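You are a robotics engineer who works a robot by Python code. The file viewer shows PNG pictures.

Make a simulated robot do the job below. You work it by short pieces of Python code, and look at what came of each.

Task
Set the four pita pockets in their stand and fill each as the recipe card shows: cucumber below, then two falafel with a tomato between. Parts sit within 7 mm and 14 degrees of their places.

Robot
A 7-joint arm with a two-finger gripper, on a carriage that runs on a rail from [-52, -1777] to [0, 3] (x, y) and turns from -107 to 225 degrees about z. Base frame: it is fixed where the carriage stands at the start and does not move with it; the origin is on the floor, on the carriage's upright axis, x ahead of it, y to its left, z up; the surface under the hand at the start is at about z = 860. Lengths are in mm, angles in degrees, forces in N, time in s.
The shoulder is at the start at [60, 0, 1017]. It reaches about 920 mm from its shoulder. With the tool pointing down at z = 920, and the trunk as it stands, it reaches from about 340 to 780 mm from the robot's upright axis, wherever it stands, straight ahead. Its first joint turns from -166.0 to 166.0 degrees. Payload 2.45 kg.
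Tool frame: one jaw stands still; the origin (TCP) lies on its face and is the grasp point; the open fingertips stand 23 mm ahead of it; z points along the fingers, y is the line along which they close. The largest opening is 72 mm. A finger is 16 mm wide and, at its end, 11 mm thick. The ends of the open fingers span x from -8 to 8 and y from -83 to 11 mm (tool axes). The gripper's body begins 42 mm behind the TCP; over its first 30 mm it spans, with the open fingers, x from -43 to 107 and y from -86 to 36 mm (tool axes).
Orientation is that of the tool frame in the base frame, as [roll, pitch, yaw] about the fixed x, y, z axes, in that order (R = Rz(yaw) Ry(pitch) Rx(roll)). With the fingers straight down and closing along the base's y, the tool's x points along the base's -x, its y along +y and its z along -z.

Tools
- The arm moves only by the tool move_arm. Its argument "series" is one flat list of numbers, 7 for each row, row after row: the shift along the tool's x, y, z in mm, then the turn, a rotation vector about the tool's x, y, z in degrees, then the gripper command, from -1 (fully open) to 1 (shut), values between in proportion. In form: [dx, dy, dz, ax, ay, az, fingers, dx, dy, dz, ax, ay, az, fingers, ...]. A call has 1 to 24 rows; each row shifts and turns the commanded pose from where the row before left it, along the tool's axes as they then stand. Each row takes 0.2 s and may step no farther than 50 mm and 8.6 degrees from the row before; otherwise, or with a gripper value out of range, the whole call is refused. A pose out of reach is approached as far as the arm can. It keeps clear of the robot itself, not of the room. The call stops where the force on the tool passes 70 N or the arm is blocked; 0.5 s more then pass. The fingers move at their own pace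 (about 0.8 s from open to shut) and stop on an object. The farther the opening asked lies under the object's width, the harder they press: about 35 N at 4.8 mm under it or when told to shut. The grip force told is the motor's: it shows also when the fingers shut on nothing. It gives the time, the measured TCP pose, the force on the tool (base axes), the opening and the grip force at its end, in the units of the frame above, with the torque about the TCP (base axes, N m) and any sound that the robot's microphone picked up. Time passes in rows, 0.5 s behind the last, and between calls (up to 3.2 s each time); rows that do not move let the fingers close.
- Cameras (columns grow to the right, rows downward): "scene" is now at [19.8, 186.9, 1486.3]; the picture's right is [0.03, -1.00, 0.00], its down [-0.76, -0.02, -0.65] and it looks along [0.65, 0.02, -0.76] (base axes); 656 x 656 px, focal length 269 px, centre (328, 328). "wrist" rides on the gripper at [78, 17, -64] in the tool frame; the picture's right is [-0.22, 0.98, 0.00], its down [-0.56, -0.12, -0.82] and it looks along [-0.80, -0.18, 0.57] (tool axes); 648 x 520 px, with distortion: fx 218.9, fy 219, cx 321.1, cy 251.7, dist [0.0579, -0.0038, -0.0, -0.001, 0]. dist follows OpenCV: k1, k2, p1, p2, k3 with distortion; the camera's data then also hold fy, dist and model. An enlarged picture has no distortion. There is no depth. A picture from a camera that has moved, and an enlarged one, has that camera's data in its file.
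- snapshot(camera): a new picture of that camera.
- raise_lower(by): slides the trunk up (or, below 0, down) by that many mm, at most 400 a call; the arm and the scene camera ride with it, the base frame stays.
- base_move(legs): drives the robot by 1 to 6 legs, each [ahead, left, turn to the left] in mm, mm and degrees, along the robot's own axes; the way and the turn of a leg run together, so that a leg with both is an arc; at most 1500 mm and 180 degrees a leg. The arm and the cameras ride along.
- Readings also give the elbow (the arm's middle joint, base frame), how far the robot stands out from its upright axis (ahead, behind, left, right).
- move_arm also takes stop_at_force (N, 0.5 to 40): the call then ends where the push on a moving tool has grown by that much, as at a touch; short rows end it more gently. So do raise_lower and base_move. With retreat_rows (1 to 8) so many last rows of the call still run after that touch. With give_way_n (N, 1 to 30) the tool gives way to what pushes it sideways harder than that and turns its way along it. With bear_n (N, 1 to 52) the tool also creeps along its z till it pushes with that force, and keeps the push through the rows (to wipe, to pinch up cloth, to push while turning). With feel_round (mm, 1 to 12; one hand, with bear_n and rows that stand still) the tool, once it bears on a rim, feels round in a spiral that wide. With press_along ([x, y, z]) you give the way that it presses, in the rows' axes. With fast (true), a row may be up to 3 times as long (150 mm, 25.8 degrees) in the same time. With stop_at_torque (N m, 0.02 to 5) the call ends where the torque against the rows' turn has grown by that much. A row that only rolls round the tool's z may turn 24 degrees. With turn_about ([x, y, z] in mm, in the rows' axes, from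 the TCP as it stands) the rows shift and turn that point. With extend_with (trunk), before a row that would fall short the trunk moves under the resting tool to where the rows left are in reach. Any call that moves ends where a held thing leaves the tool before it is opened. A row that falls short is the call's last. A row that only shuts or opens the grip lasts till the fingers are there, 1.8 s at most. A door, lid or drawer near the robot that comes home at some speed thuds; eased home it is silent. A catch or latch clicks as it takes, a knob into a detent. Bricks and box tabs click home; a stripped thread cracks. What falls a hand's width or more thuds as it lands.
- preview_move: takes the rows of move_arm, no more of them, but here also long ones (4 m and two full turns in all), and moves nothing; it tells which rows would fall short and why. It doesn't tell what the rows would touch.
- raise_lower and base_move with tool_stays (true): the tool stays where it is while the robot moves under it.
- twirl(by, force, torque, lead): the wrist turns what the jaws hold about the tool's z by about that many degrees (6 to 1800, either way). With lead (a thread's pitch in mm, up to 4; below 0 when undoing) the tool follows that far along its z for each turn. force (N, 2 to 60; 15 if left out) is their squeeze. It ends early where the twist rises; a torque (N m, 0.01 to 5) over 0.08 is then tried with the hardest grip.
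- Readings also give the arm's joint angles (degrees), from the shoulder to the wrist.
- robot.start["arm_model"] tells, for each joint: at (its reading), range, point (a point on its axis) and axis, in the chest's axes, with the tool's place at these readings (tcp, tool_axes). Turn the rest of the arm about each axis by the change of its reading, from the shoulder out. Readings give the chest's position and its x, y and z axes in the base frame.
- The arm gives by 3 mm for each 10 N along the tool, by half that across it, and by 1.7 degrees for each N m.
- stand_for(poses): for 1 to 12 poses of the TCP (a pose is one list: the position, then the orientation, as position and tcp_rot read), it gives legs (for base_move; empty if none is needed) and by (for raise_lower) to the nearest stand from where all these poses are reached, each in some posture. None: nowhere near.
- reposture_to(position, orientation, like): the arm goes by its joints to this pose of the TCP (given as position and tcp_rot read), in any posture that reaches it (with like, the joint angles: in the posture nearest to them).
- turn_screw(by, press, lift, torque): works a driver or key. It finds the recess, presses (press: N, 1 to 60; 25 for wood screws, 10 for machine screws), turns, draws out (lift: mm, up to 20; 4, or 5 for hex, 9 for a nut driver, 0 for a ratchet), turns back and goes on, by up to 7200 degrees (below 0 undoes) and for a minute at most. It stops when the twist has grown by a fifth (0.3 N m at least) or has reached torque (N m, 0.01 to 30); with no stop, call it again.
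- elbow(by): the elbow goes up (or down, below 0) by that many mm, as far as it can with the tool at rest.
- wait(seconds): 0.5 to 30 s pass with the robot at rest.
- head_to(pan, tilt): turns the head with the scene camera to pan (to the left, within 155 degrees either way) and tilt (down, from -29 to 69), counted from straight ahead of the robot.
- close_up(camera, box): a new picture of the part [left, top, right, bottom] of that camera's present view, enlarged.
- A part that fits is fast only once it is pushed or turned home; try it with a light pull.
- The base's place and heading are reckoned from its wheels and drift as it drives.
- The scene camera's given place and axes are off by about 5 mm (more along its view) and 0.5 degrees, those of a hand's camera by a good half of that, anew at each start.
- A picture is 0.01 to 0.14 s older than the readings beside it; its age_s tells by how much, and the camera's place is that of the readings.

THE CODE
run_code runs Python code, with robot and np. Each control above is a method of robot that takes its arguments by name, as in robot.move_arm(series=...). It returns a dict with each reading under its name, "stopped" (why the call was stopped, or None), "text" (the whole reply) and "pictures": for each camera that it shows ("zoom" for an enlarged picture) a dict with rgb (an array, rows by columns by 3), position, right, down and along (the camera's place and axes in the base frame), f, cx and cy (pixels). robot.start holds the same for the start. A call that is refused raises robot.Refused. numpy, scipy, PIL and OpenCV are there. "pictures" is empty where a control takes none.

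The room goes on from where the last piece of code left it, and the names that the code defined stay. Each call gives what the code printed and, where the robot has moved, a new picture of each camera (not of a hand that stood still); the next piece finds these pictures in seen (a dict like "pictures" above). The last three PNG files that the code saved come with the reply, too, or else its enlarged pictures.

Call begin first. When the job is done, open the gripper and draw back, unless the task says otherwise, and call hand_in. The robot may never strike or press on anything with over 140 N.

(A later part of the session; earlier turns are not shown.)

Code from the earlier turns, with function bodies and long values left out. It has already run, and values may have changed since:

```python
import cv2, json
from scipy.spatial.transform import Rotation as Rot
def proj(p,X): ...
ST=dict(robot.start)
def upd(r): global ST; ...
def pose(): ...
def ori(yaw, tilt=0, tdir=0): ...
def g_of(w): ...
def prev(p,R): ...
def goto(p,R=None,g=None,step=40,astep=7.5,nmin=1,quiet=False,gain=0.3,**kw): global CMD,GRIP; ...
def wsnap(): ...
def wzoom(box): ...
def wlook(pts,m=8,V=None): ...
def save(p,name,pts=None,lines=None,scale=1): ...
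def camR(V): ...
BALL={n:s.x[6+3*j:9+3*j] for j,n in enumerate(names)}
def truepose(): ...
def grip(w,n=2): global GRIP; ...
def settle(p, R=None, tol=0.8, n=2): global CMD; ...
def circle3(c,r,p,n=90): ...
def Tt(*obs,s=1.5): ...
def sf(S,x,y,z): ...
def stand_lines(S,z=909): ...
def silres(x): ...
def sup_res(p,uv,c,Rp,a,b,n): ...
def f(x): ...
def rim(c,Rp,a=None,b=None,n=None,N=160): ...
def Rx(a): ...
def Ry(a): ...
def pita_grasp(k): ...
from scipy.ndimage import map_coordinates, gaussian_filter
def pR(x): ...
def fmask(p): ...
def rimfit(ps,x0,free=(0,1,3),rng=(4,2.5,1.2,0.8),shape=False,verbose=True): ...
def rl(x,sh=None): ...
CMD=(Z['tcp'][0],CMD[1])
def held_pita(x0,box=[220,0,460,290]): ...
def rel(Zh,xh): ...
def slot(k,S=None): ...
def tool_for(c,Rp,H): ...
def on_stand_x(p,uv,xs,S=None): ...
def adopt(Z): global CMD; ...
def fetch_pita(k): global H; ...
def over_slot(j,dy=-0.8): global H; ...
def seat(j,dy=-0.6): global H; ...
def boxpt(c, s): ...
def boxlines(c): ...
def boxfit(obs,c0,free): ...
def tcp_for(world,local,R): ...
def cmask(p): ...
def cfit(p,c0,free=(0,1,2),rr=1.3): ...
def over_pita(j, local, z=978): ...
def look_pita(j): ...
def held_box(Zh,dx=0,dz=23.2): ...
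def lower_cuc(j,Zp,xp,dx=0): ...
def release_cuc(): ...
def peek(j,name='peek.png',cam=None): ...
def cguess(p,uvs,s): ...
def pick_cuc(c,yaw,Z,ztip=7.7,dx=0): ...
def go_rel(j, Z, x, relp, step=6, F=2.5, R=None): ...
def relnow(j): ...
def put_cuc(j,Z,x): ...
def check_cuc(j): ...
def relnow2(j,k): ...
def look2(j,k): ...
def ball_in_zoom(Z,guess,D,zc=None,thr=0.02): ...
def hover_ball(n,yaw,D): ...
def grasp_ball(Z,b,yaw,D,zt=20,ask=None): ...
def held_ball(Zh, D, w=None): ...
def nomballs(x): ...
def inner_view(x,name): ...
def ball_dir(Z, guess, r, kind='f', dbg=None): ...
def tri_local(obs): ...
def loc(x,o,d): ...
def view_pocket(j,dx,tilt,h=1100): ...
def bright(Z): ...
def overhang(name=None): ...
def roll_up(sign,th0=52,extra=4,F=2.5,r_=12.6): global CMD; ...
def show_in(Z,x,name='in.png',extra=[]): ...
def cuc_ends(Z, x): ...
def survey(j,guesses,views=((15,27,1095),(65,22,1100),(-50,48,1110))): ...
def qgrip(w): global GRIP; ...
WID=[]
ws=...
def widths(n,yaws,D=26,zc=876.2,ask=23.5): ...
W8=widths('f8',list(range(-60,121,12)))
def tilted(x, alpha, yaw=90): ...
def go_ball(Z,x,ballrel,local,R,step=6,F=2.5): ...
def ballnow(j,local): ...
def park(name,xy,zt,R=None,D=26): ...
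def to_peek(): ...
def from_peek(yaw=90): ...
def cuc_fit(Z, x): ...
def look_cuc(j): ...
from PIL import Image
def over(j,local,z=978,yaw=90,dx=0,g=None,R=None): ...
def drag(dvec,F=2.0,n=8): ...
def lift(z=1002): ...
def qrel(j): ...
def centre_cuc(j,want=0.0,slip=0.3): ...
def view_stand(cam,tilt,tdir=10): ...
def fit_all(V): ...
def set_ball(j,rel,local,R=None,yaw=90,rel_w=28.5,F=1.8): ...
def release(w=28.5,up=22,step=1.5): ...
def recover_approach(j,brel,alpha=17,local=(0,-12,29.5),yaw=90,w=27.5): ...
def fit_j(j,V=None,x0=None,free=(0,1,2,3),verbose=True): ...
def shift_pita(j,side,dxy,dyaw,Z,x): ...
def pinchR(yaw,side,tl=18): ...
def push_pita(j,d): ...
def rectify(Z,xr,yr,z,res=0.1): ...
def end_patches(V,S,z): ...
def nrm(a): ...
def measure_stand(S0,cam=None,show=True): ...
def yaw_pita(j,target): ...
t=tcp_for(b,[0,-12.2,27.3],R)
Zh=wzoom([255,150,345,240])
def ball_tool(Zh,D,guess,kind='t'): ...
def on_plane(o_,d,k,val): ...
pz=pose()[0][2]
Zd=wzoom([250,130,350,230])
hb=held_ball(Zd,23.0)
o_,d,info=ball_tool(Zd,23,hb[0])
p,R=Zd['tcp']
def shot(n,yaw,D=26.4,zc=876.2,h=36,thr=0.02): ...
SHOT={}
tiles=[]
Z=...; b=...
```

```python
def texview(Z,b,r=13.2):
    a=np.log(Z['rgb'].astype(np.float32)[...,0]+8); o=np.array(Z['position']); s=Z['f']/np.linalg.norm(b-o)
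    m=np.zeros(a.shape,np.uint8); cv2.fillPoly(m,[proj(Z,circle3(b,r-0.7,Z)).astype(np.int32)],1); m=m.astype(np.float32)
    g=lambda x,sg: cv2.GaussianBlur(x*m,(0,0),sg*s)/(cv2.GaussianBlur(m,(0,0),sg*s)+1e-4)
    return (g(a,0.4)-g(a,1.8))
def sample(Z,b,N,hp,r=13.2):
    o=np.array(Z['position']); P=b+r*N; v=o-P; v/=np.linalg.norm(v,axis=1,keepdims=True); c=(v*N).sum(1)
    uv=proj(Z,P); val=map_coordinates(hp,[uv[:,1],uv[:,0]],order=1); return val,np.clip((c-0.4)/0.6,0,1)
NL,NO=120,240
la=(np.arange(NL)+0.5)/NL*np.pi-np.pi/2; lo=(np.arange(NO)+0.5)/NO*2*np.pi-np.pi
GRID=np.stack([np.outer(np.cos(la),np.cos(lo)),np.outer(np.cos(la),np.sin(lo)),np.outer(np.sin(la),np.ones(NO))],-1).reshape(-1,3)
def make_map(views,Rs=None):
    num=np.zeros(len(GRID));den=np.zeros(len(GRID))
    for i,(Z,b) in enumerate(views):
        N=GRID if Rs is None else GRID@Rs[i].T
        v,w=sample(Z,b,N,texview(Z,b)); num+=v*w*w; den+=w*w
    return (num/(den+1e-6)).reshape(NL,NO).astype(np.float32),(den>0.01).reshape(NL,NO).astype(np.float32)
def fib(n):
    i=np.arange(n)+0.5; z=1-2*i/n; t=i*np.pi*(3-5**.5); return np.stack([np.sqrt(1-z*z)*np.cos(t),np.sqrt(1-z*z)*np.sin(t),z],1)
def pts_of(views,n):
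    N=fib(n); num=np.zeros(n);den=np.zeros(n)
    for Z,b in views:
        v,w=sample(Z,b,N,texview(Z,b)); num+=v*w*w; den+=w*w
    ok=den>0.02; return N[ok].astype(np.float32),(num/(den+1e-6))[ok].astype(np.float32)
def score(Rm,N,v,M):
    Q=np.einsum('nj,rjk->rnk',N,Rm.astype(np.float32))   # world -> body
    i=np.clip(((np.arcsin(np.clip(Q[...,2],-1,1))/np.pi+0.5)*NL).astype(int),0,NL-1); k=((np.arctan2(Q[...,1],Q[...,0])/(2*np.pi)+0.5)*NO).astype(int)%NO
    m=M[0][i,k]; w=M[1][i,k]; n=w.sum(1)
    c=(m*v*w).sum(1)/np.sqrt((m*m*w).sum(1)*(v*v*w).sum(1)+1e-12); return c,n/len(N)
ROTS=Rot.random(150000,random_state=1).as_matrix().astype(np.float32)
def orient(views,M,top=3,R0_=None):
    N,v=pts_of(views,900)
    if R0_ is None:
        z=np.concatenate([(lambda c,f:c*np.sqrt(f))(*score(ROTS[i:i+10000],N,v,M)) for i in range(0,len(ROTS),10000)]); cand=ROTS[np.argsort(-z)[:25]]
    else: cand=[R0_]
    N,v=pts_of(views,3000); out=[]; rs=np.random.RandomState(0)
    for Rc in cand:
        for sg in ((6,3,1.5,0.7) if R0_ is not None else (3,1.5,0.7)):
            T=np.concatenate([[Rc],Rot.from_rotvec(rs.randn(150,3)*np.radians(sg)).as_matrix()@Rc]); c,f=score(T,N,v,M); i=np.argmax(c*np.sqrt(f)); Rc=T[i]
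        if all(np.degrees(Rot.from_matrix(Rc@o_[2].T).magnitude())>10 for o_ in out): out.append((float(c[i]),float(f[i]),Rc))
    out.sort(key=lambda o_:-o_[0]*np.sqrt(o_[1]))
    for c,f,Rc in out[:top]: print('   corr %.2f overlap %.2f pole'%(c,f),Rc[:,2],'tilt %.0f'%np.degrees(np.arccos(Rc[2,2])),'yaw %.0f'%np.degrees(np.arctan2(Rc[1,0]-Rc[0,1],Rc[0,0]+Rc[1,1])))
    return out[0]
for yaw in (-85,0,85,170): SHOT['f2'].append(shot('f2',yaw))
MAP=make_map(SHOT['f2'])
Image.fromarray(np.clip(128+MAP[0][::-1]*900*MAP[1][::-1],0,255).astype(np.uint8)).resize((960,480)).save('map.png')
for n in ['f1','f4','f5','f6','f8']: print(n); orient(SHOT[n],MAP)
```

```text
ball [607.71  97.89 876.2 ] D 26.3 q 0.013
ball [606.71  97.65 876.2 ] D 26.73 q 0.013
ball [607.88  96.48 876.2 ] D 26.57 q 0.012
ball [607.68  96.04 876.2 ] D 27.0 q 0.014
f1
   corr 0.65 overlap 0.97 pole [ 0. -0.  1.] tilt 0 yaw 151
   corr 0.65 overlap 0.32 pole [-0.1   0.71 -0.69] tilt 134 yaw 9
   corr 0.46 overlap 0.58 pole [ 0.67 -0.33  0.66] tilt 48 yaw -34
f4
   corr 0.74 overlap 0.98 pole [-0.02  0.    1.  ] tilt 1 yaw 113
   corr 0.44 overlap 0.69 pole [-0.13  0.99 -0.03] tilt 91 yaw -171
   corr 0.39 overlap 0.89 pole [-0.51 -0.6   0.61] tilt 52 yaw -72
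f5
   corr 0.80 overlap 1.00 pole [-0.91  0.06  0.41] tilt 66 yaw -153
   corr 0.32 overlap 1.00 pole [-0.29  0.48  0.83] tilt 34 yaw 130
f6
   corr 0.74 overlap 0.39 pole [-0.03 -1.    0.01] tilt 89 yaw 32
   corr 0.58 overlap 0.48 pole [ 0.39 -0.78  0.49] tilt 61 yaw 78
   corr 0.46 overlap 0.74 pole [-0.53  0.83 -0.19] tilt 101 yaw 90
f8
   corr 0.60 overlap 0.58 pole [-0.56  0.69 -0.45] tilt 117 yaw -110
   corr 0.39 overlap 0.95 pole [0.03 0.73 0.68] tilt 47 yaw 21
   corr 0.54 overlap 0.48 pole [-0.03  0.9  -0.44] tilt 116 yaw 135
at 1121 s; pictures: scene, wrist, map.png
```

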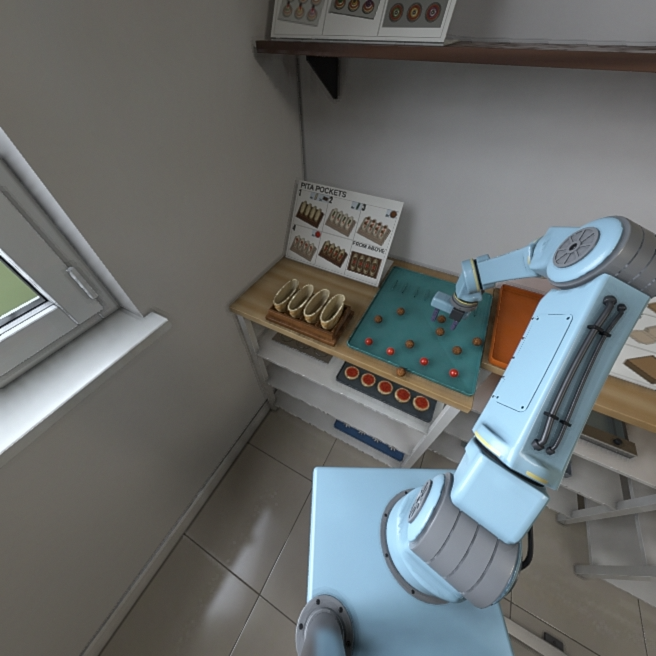

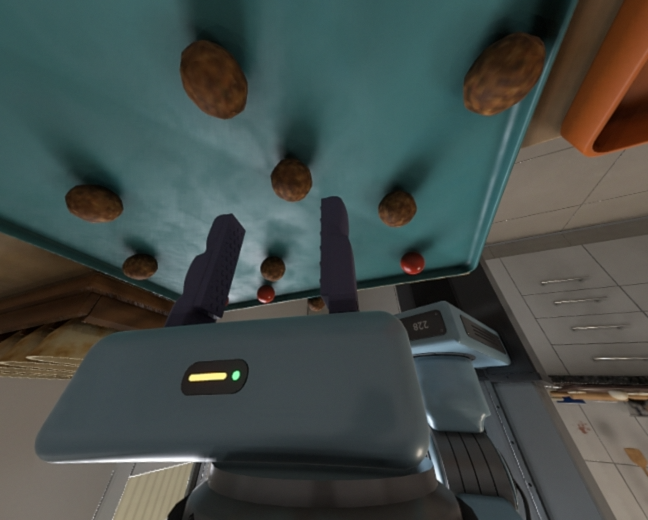

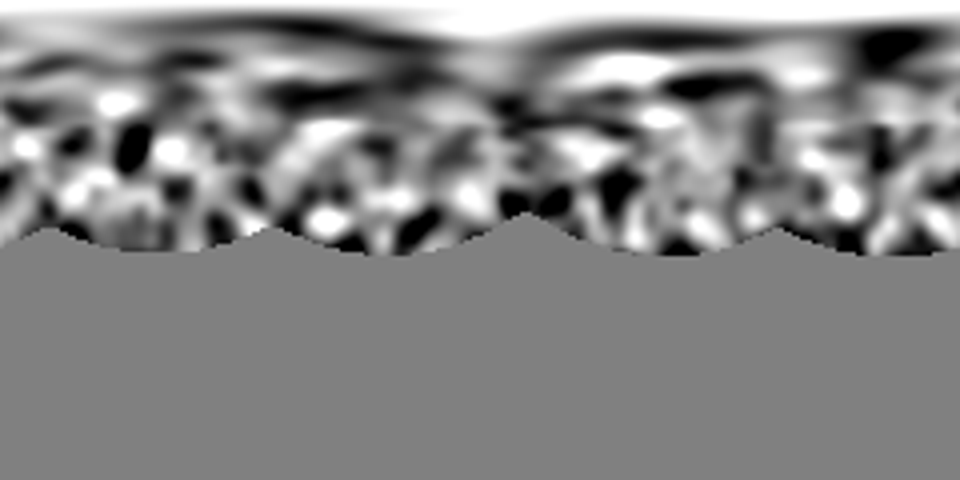

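```python
print(WID); print(W8); print(ws)
import os; print(len(os.listdir('.')))
```

```text
[(90, np.float64(23.6), 9.2), (79, np.float64(24.6), 8.8), (68, np.float64(25.2), 11.7), (57, np.float64(24.8), 12.1), (45, np.float64(23.7), 9.4), (34, np.float64(24.4), 9.0), (23, np.float64(25.3), 12.7), (12, np.float64(24.7), 12.5), (0, np.float64(23.6), 9.0), (-22, np.float64(25.2), 13.9), (-45, np.float64(23.2), 9.4), (-67, np.float64(25.1), 12.1)]
[(-60, 24.3, 9.2), (-48, 23.8, 8.5), (-36, 24.4, 9.1), (-24, 25.0, 11.2), (-12, 25.3, 11.8), (0, 25.8, 14.0), (12, 24.5, 10.7), (24, 25.2, 11.7), (36, 24.9, 15.6), (48, 25.3, 15.6), (60, 25.2, 12.3), (72, 25.0, 11.7), (84, 25.3, 15.7), (96, 25.0, 11.9), (108, 25.1, 9.5), (120, 24.4, 8.9)]
[25.1, 25.1]
57
at 1121 s; pictures: none, as the robot has not moved
```

```python
def yaw_of_y(a):  # gripper yaw whose tool y is a
    return (np.degrees(np.arctan2(a[1],a[0]))-90+135)%360-135
def look_ball(n,yaws=(0,),top=2):
    vs=[shot(n,y) for y in yaws]; BALL[n]=np.mean([v[1] for v in vs],0); c,f,Rb=orient(vs,MAP,top=top); ORI[n]=Rb; return vs,Rb
ORI={}
def turn_ball(n,a,theta,sgn=1,xy=None,D=26.4,ask=21.5,lo=-20,zc=876.0,thr=0.02):
    # turns the ball about the level axis a by theta degrees
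    yaw=yaw_of_y(sgn*np.array(a)); Rv=ori(yaw); hi=max(lo+theta,theta/2); lo_=hi-theta
    g0,g1=(lo_,hi) if sgn>0 else (hi,lo_)
    Ra,Rb=Rv@Ry(g0),Rv@Ry(g1); L=np.array([0,-(D/2+1.0),19]); b=BALL[n].copy()
    Z,b=shot(n,yaw,D,zc,thr=thr); adopt(Z); t=tcp_for(b,L,Ra)
    print('yaw',round(yaw),prev(t,Ra),'|',prev(tcp_for(b,L,Rb),Rb))
    goto(t+[0,0,40],Ra,g=g_of(D+9),gain=0.15,step=15,quiet=True); goto(t+[0,0,22],Ra,gain=0.15,step=10,quiet=True)
    V=wsnap(); Z=wlook(circle3(b,D/2+6,V),2,V); b,q=ball_in_zoom(Z,b,D,zc,thr); adopt(Z); t=tcp_for(b,L,Ra)
    r=goto(t,Ra,step=5,gain=0,stop_at_force=3,quiet=True); assert not r['stopped']
    r=grip(ask); assert r['grasp_force']>3; L[1]=-r['width']/2
    goto(t+[0,0,25],Ra,step=8,gain=0.1,quiet=True)
    bb=b.copy(); 
    if xy is not None: bb[:2]=xy
    t=tcp_for(bb,L,Rb); goto(t+[0,0,25],Rb,gain=0.15,step=20,quiet=True); goto(t+[0,0,6],Rb,gain=0.1,step=8,quiet=True,stop_at_force=3)
    r=goto(t+[0,0,-5],Rb,step=1.0,gain=0,stop_at_force=1.8,quiet=True)
    grip(D+8,n=1); p,_=CMD
    goto(p+Rb@np.array([0,2,0]),Rb,gain=0,quiet=True); goto(p+Rb@np.array([0,2,0])+[0,0,40],Rb,step=10,gain=0.1,quiet=True)
    goto(CMD[0]+[0,0,10],Rv,gain=0.15,quiet=True); BALL[n]=bb; return yaw
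vs,Rb=look_ball('f5',(90,0))
u=Rb[:,2]; a=np.cross(u,[0,0,1]); a/=np.linalg.norm(a); th=np.degrees(np.arccos(u[2])); print(a,th,yaw_of_y(a),yaw_of_y(-a))
```

```text
ball [572.68 291.01 876.2 ] D 26.59 q 0.009
ball [572.2  292.99 876.2 ] D 26.62 q 0.011
   corr 0.80 overlap 0.91 pole [-0.9   0.05  0.42] tilt 65 yaw -152
[ 0.05  1.   -0.  ] 64.89712311516568 -3.1456085452739444 176.85439145472606
at 1128 s; pictures: scene, wrist, 1631_zoom.png, 1634_zoom.png
```

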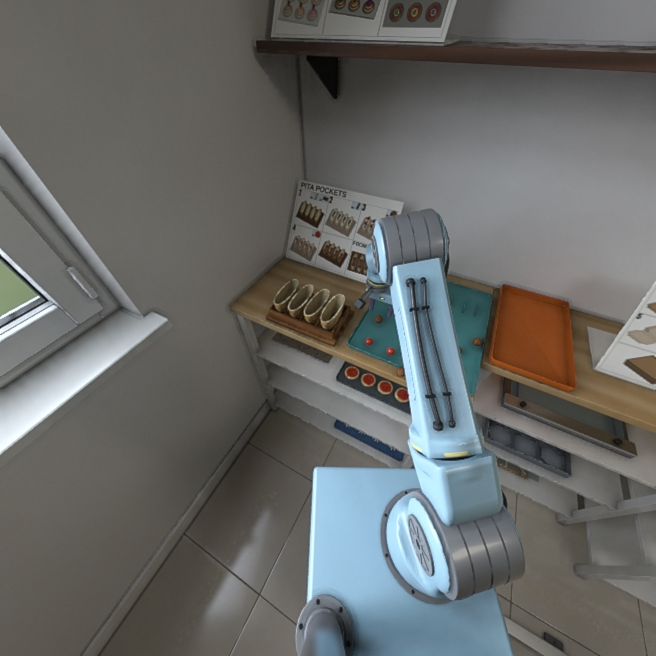

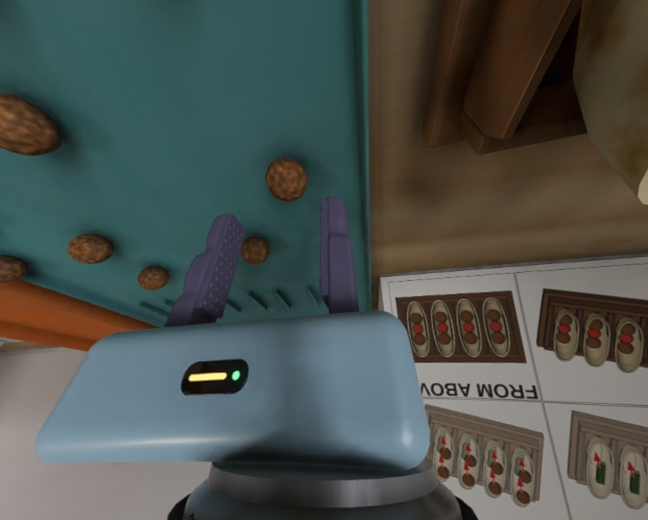

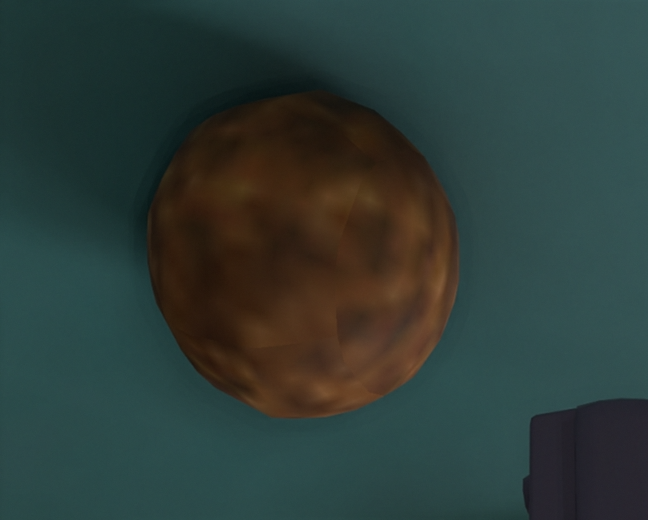

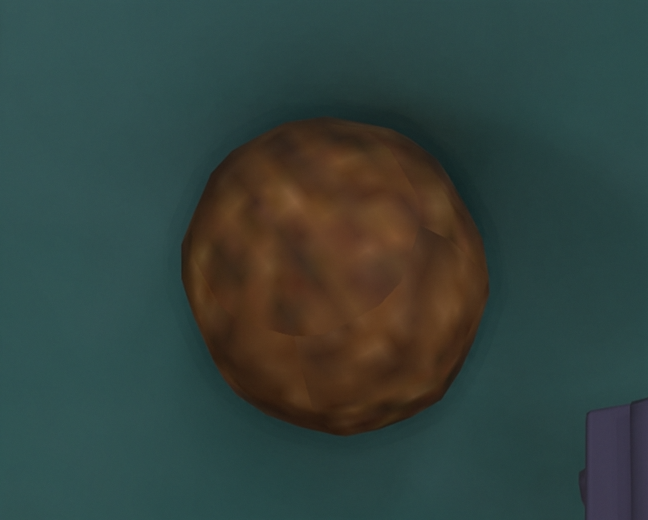

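```python
def step_up(n,theta,xy=None,sgn=None):
    u=ORI[n][:,2]; a=np.cross(u,[0,0,1]); a/=np.linalg.norm(a)
    if sgn is None: sgn=1 if -45<=yaw_of_y(a)<135 else -1
    yaw=turn_ball(n,a,theta,sgn,xy=xy)
    y2=yaw-80 if yaw>45 else yaw+80
    vs,Rb=look_ball(n,(yaw,y2)); print(n,'down facet in body frame',-Rb[2],'lat %.1f az %.1f'%(np.degrees(np.arcsin(-Rb[2,2])),np.degrees(np.arctan2(-Rb[2,1],-Rb[2,0]))))
print('lat az',np.degrees(np.arcsin(-Rb[2,2])),np.degrees(np.arctan2(-Rb[2,1],-Rb[2,0])))
step_up('f5',32,xy=[570,235])
```

```text
lat az -25.10287688483432 -30.912767815988577
ball [572.45 291.42 876.  ] D 26.96 q 0.011
yaw -3 every row is in reach | every row is in reach
ball [572.16 293.91 876.  ] D 26.58 q 0.012
grip ask 21.5 -> 23.7 gf 13.5 F [0.8, -0.3, 0.2] None
at [576.  245.5 894.1] err [ 0.12 -1.04  4.84] aerr [-0.1  -0.09 -0.03] F [1.5, 0.5, -0.3] w 23.1 gf 14.0 stop stopped in row 8: the force on the tool changed by as much as was asked; the commanded pose now lies on the row's line, as far along as the tool got J [ -2  56 -12  80  -2  72  -8]
grip ask 34.4 -> 34.4 gf 0.1 F [-0.4, 0.4, -0.1] None
ball [569.2  234.78 876.2 ] D 26.6 q 0.013
ball [570.04 234.09 876.2 ] D 26.67 q 0.012
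   corr 0.79 overlap 1.00 pole [-0.59  0.02  0.8 ] tilt 36 yaw -151
f5 down facet in body frame [ 0.51 -0.31 -0.8 ] lat -53.6 az -31.5
at 1145 s; pictures: scene, wrist, 1644_zoom.png, 1657_zoom.png, 1660_zoom.png
```

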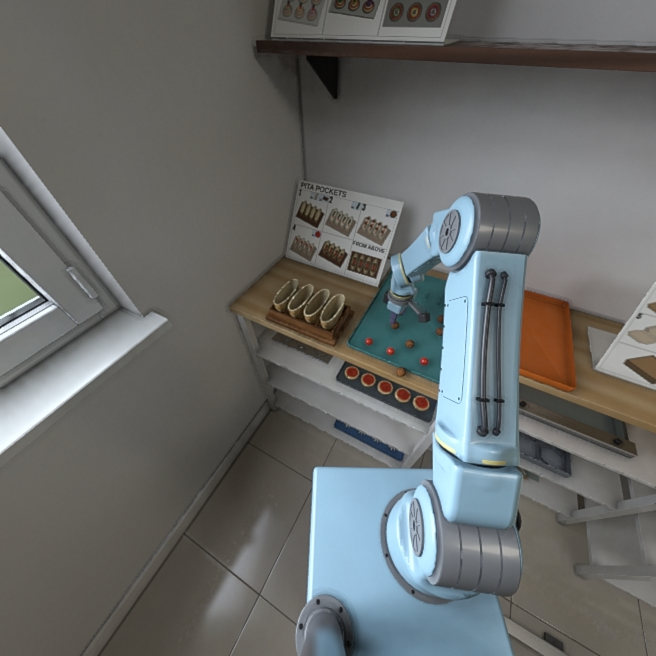

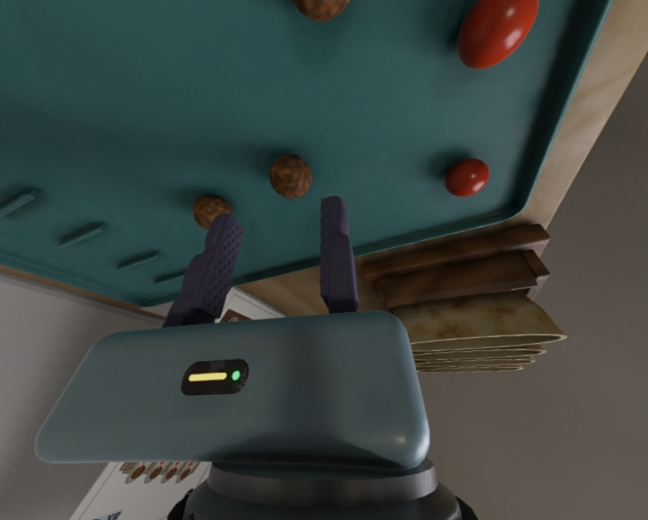

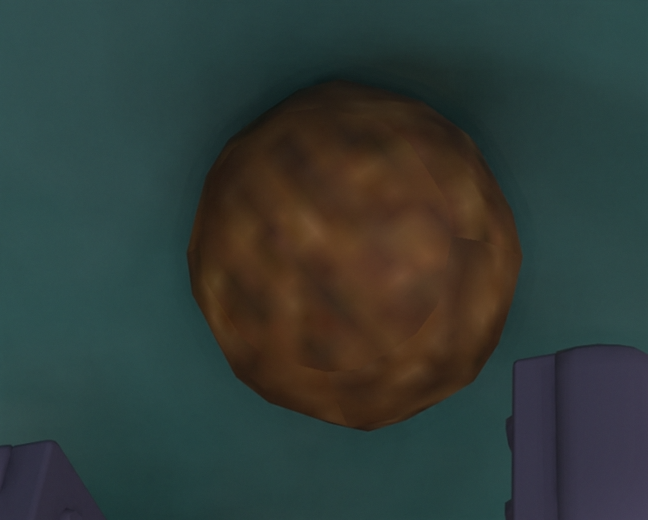

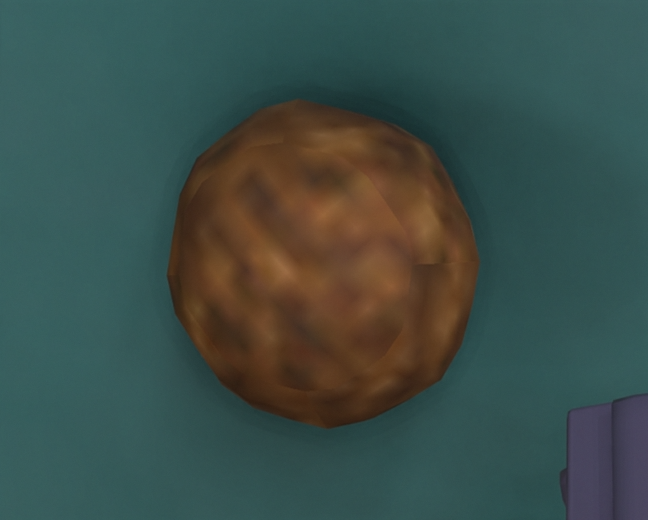

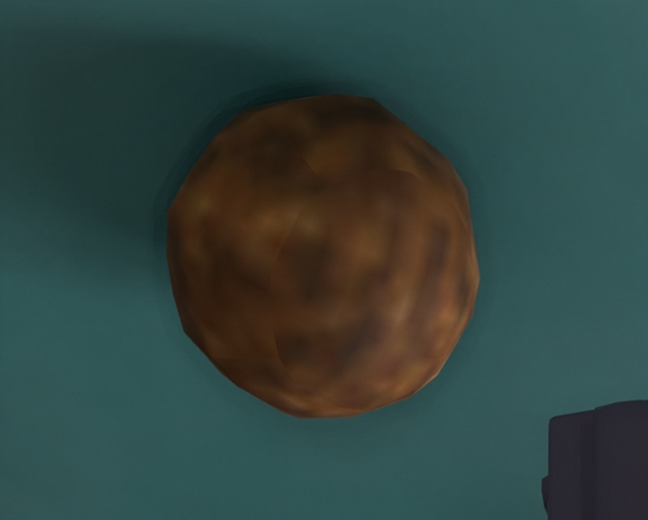

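```python
step_up('f5',30)
```

```text
ball [569.55 233.77 876.  ] D 26.99 q 0.013
yaw -2 every row is in reach | every row is in reach
ball [572.53 234.06 876.  ] D 27.33 q 0.014
grip ask 21.5 -> 23.7 gf 12.9 F [-0.2, -0.5, 0.0] None
at [577.7 244.9 894.1] err [-0.24 -0.79  4.75] aerr [ 0.09 -0.2  -0.22] F [0.0, -0.4, 0.6] w 23.4 gf 12.6 stop stopped in row 9: the force on the tool changed by as much as was asked; the commanded pose now lies on the row's line, as far along as the tool got J [ -1  56 -10  80  -3  70  -7]
grip ask 34.4 -> 34.6 gf 0.2 F [-0.1, -0.1, -0.5] None
ball [573.25 235.25 876.2 ] D 26.75 q 0.01
ball [574.64 233.09 876.2 ] D 26.79 q 0.012
   corr 0.80 overlap 0.96 pole [ 0.01 -0.01  1.  ] tilt 1 yaw -151
   corr 0.39 overlap 0.92 pole [0.15 0.15 0.98] tilt 12 yaw 28
f5 down facet in body frame [-0.    0.01 -1.  ] lat -89.3 az 92.7
at 1164 s; pictures: scene, wrist, 1670_zoom.png, 1683_zoom.png, 1686_zoom.png
```

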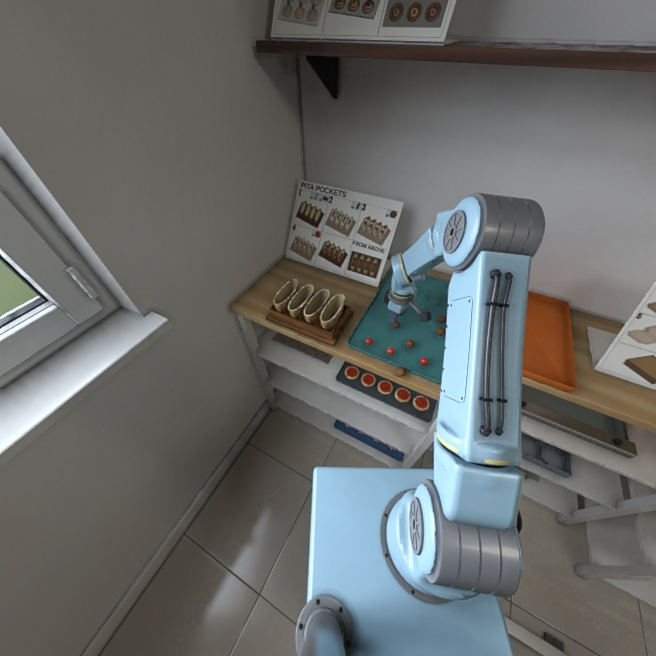

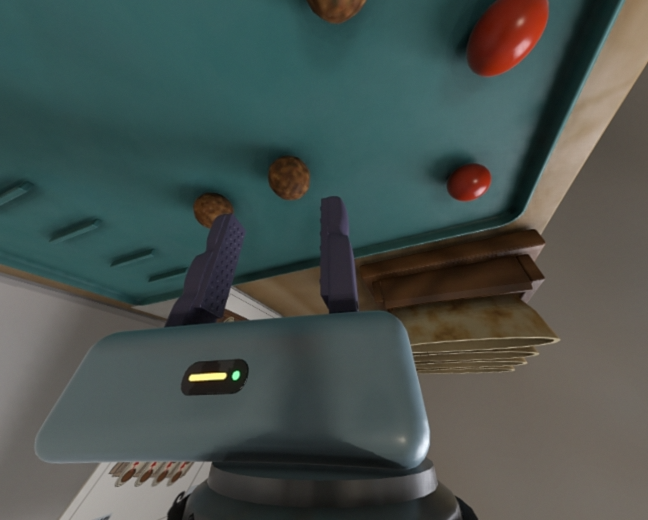

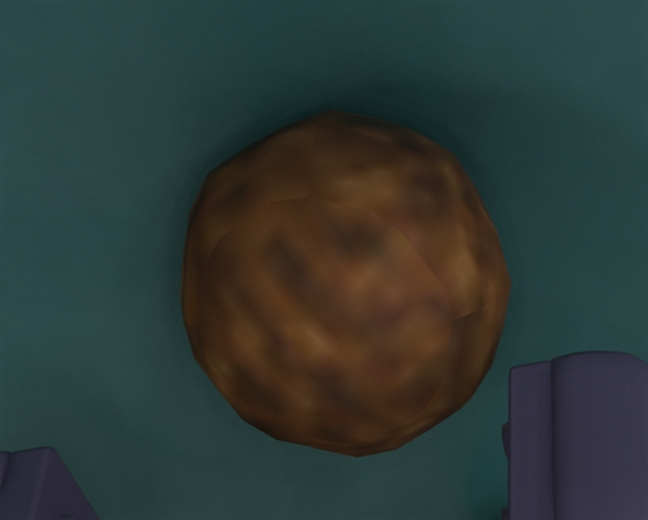

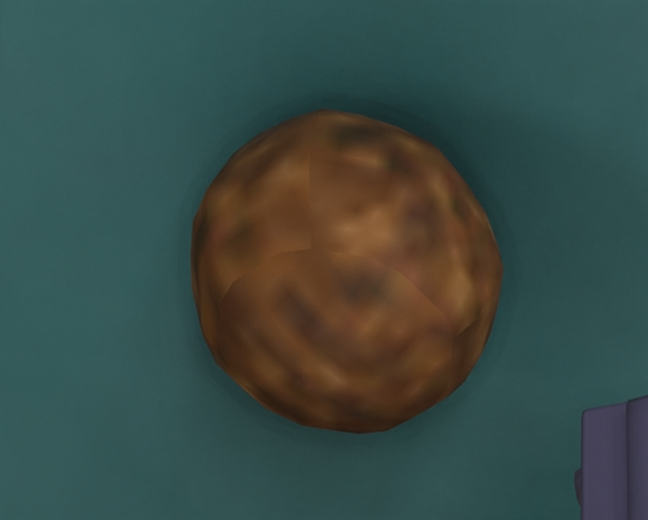

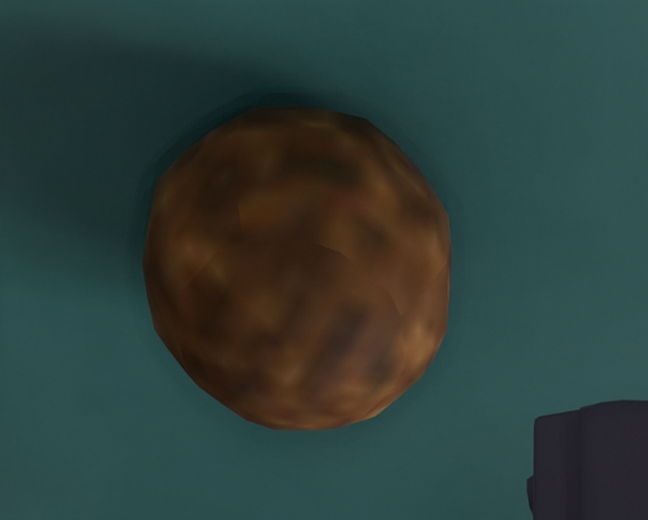

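```python
LATS=[53.6,25.1,0,-25.1,-53.6,-90]
def upright(n,xy=None,maxit=5):
    for it in range(maxit):
        lat=np.degrees(np.arcsin(-ORI[n][2,2]))
        if lat<-85: break
        tg=[l for l in LATS if l<lat-10]; tgt=tg[0]
        if len(tg)>1 and lat-tg[1]<52: tgt=tg[1]
        th=min(lat-tgt,50) if tgt>-90 else lat+90-2
        print('==',n,'lat',round(lat),'turn',round(th)); step_up(n,th,xy=xy if it==0 else None)
vs,Rb=look_ball('f6',(80,0,-80),top=3)
print(np.degrees(np.arcsin(-Rb[2,2])),np.degrees(np.arctan2(-Rb[2,1],-Rb[2,0])))
vs8,Rb=look_ball('f8',(-80,0,80),top=3)
print(np.degrees(np.arcsin(-Rb[2,2])),np.degrees(np.arctan2(-Rb[2,1],-Rb[2,0])))
```

```text
ball [514.95 170.65 876.2 ] D 26.68 q 0.008
ball [514.31 170.61 876.2 ] D 26.54 q 0.01
ball [517.29 172.29 876.2 ] D 26.58 q 0.013
   corr 0.77 overlap 0.43 pole [-0.01 -1.   -0.04] tilt 92 yaw 32
2.475908635533254 -122.16724781408848
ball [641.68 236.1  876.2 ] D 26.69 q 0.014
ball [639.03 236.56 876.2 ] D 26.46 q 0.008
ball [640.86 235.79 876.2 ] D 26.62 q 0.01
   corr 0.61 overlap 0.43 pole [-0.56  0.69 -0.45] tilt 117 yaw -110
   corr 0.31 overlap 0.80 pole [-0.26 -0.57  0.78] tilt 39 yaw -75
   corr 0.52 overlap 0.28 pole [-0.34 -0.64 -0.69] tilt 133 yaw -50
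26.943474048347476 -120.66009241894244
at 1178 s; pictures: scene, wrist, 1701_zoom.png, 1704_zoom.png, 1707_zoom.png
```

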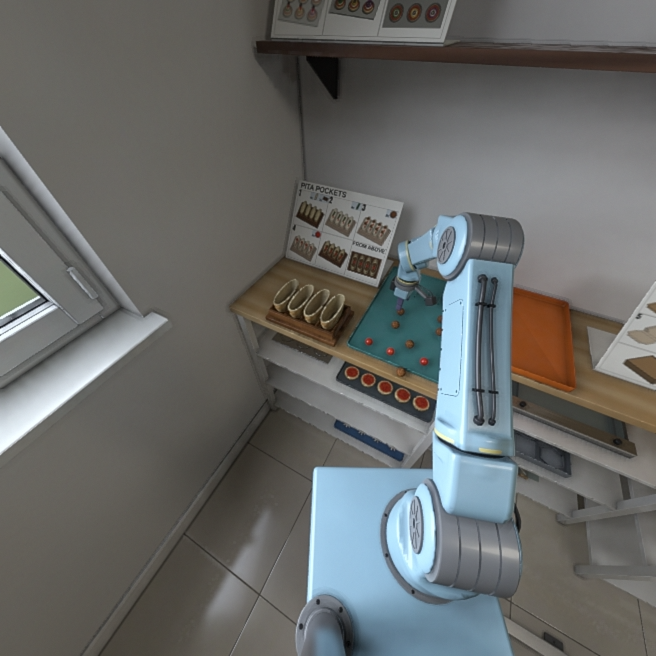

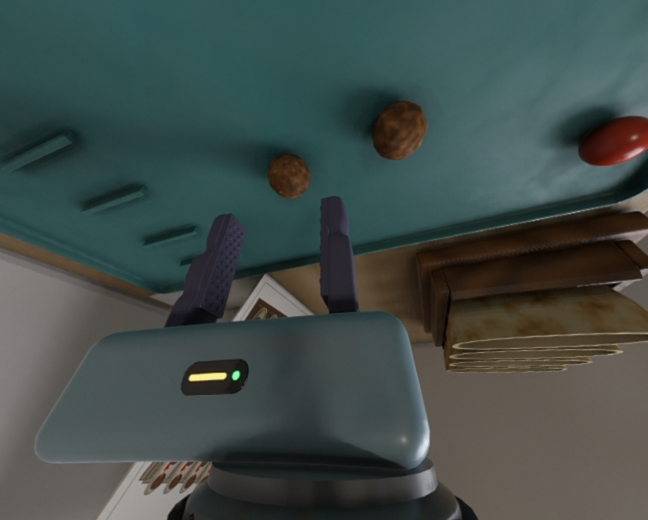

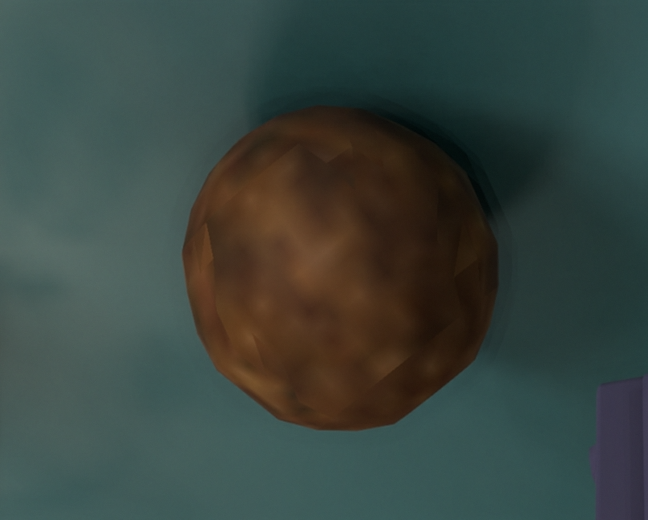

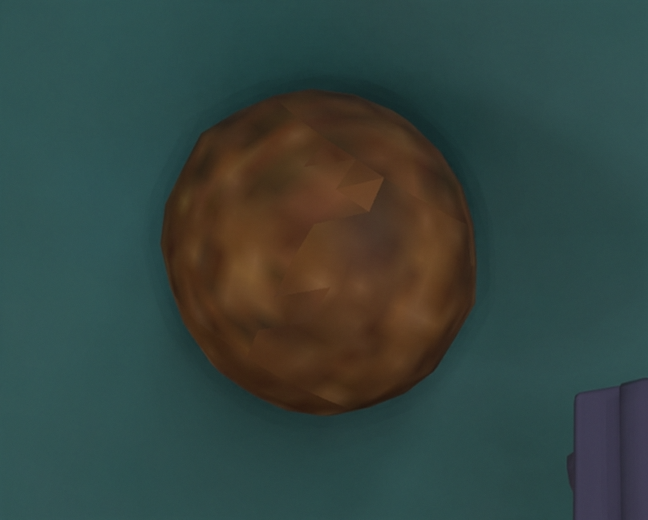

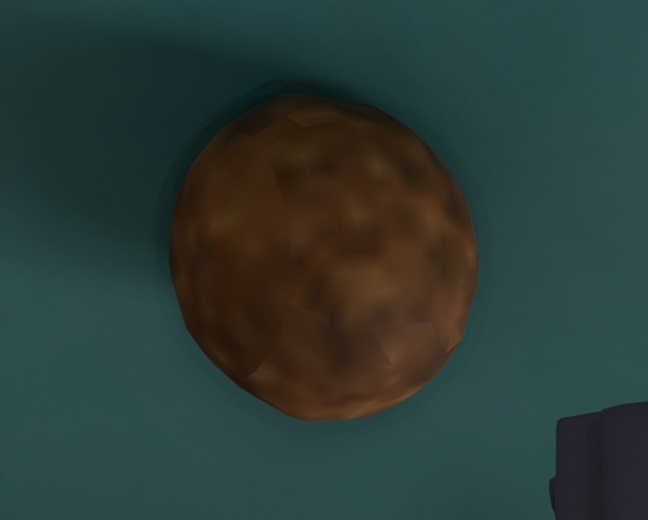

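```python
upright('f8')
upright('f6')
```

```text
== f8 lat 27 turn 27
ball [641.15 234.85 876.  ] D 26.76 q 0.013
yaw 129 every row is in reach | every row is in reach
ball [641.46 233.98 876.  ] D 26.8 q 0.032
grip ask 21.5 -> 23.5 gf 14.7 F [-0.6, 0.7, -0.4] None
at [632.4 225.8 919.1] err [-2.7   2.65 -0.38] aerr [-0.26  0.04  0.33] F [0.7, -0.2, -0.1] w 23.5 gf 15.0 stop None J [  23   58   26   75  -29   66 -123]
at [634.3 225.4 893.3] err [-0.8   2.25  3.82] aerr [-0.26  0.04  0.23] F [0.5, -0.1, 0.2] w 23.5 gf 15.3 stop stopped in row 10: the force on the tool changed by as much as was asked; the commanded pose now lies on the row's line, as far along as the tool got J [  23   60   26   75  -29   63 -122]
grip ask 34.4 -> 34.4 gf 0.4 F [-0.1, 0.3, -0.4] None
ball [641.11 235.26 876.2 ] D 26.74 q 0.013
ball [641.83 235.96 876.2 ] D 26.85 q 0.008
   corr 0.58 overlap 0.41 pole [-0.63  0.78 -0.01] tilt 90 yaw -110
   corr 0.34 overlap 0.96 pole [-0.07 -0.81  0.59] tilt 54 yaw -82
f8 down facet in body frame [-0.51 -0.86  0.01] lat 0.5 az -120.8
== f8 lat 0 turn 26
ball [641.68 233.9  876.  ] D 26.53 q 0.013
yaw 129 every row is in reach | every row is in reach
ball [641.77 236.14 876.  ] D 26.85 q 0.02
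grip ask 21.5 -> 23.2 gf 12.8 F [-0.2, 0.5, 0.9] None
at [635.  226.7 894.6] err [-0.39  1.13  5.07] aerr [ 0.07 -0.07  0.21] F [0.4, 0.1, -1.0] w 23.2 gf 13.1 stop stopped in row 8: the force on the tool changed by as much as was asked; the commanded pose now lies on the row's line, as far along as the tool got J [  23   60   26   75  -30   63 -121]
grip ask 34.4 -> 34.4 gf 0.0 F [-0.5, 0.6, 1.0] None
ball [644.35 234.19 876.2 ] D 26.25 q 0.013
ball [642.24 235.49 876.2 ] D 26.67 q 0.011
   corr 0.63 overlap 0.60 pole [-0.58  0.69  0.43] tilt 64 yaw -108
   corr 0.37 overlap 0.91 pole [0.22 0.1  0.97] tilt 14 yaw 76
f8 down facet in body frame [-0.48 -0.76 -0.43] lat -25.6 az -122.3
== f8 lat -26 turn 28
ball [644.99 237.54 876.  ] D 26.78 q 0.012
yaw 130 every row is in reach | every row is in reach
at [626.8 229.4 934.5] err [-4.33 -2.61  0.07] aerr [ 0.38  0.19 -0.18] F [0.2, 0.5, -0.2] w 35.3 gf 0.0 stop None J [  8  50  11  84 -44  54 -99]
ball [644.45 234.64 876.  ] D 26.58 q 0.157
at [630.8 231.3 906.1] err [ 0.22  2.19 11.67] aerr [-0.28 -0.11 -0.23] F [-0.2, 0.1, -0.5] w 35.3 gf 0.1 stop stopped in row 4: the force on the tool changed by as much as was asked; the commanded pose now lies on the row's line, as far along as the tool got J [  7  53  10  83 -45  52 -97]
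Traceback (most recent call last):
  File "code152", line 1, in <module>
    upright('f8')
    ~~~~~~~^^^^^^
  File "code151", line 9, in upright
    print('==',n,'lat',round(lat),'turn',round(th)); step_up(n,th,xy=xy if it==0 else None)
                                                     ~~~~~~~^^^^^^^^^^^^^^^^^^^^^^^^^^^^^^^
  File "code149", line 4, in step_up
    yaw=turn_ball(n,a,theta,sgn,xy=xy)
  File "code148", line 15, in turn_ball
    r=goto(t,Ra,step=5,gain=0,stop_at_force=3,quiet=True); assert not r['stopped']
                                                                  ^^^^^^^^^^^^^^^^
AssertionError
at 1221 s; pictures: scene, wrist, 1758_zoom.png, 1761_zoom.png, 1767_zoom.png
```

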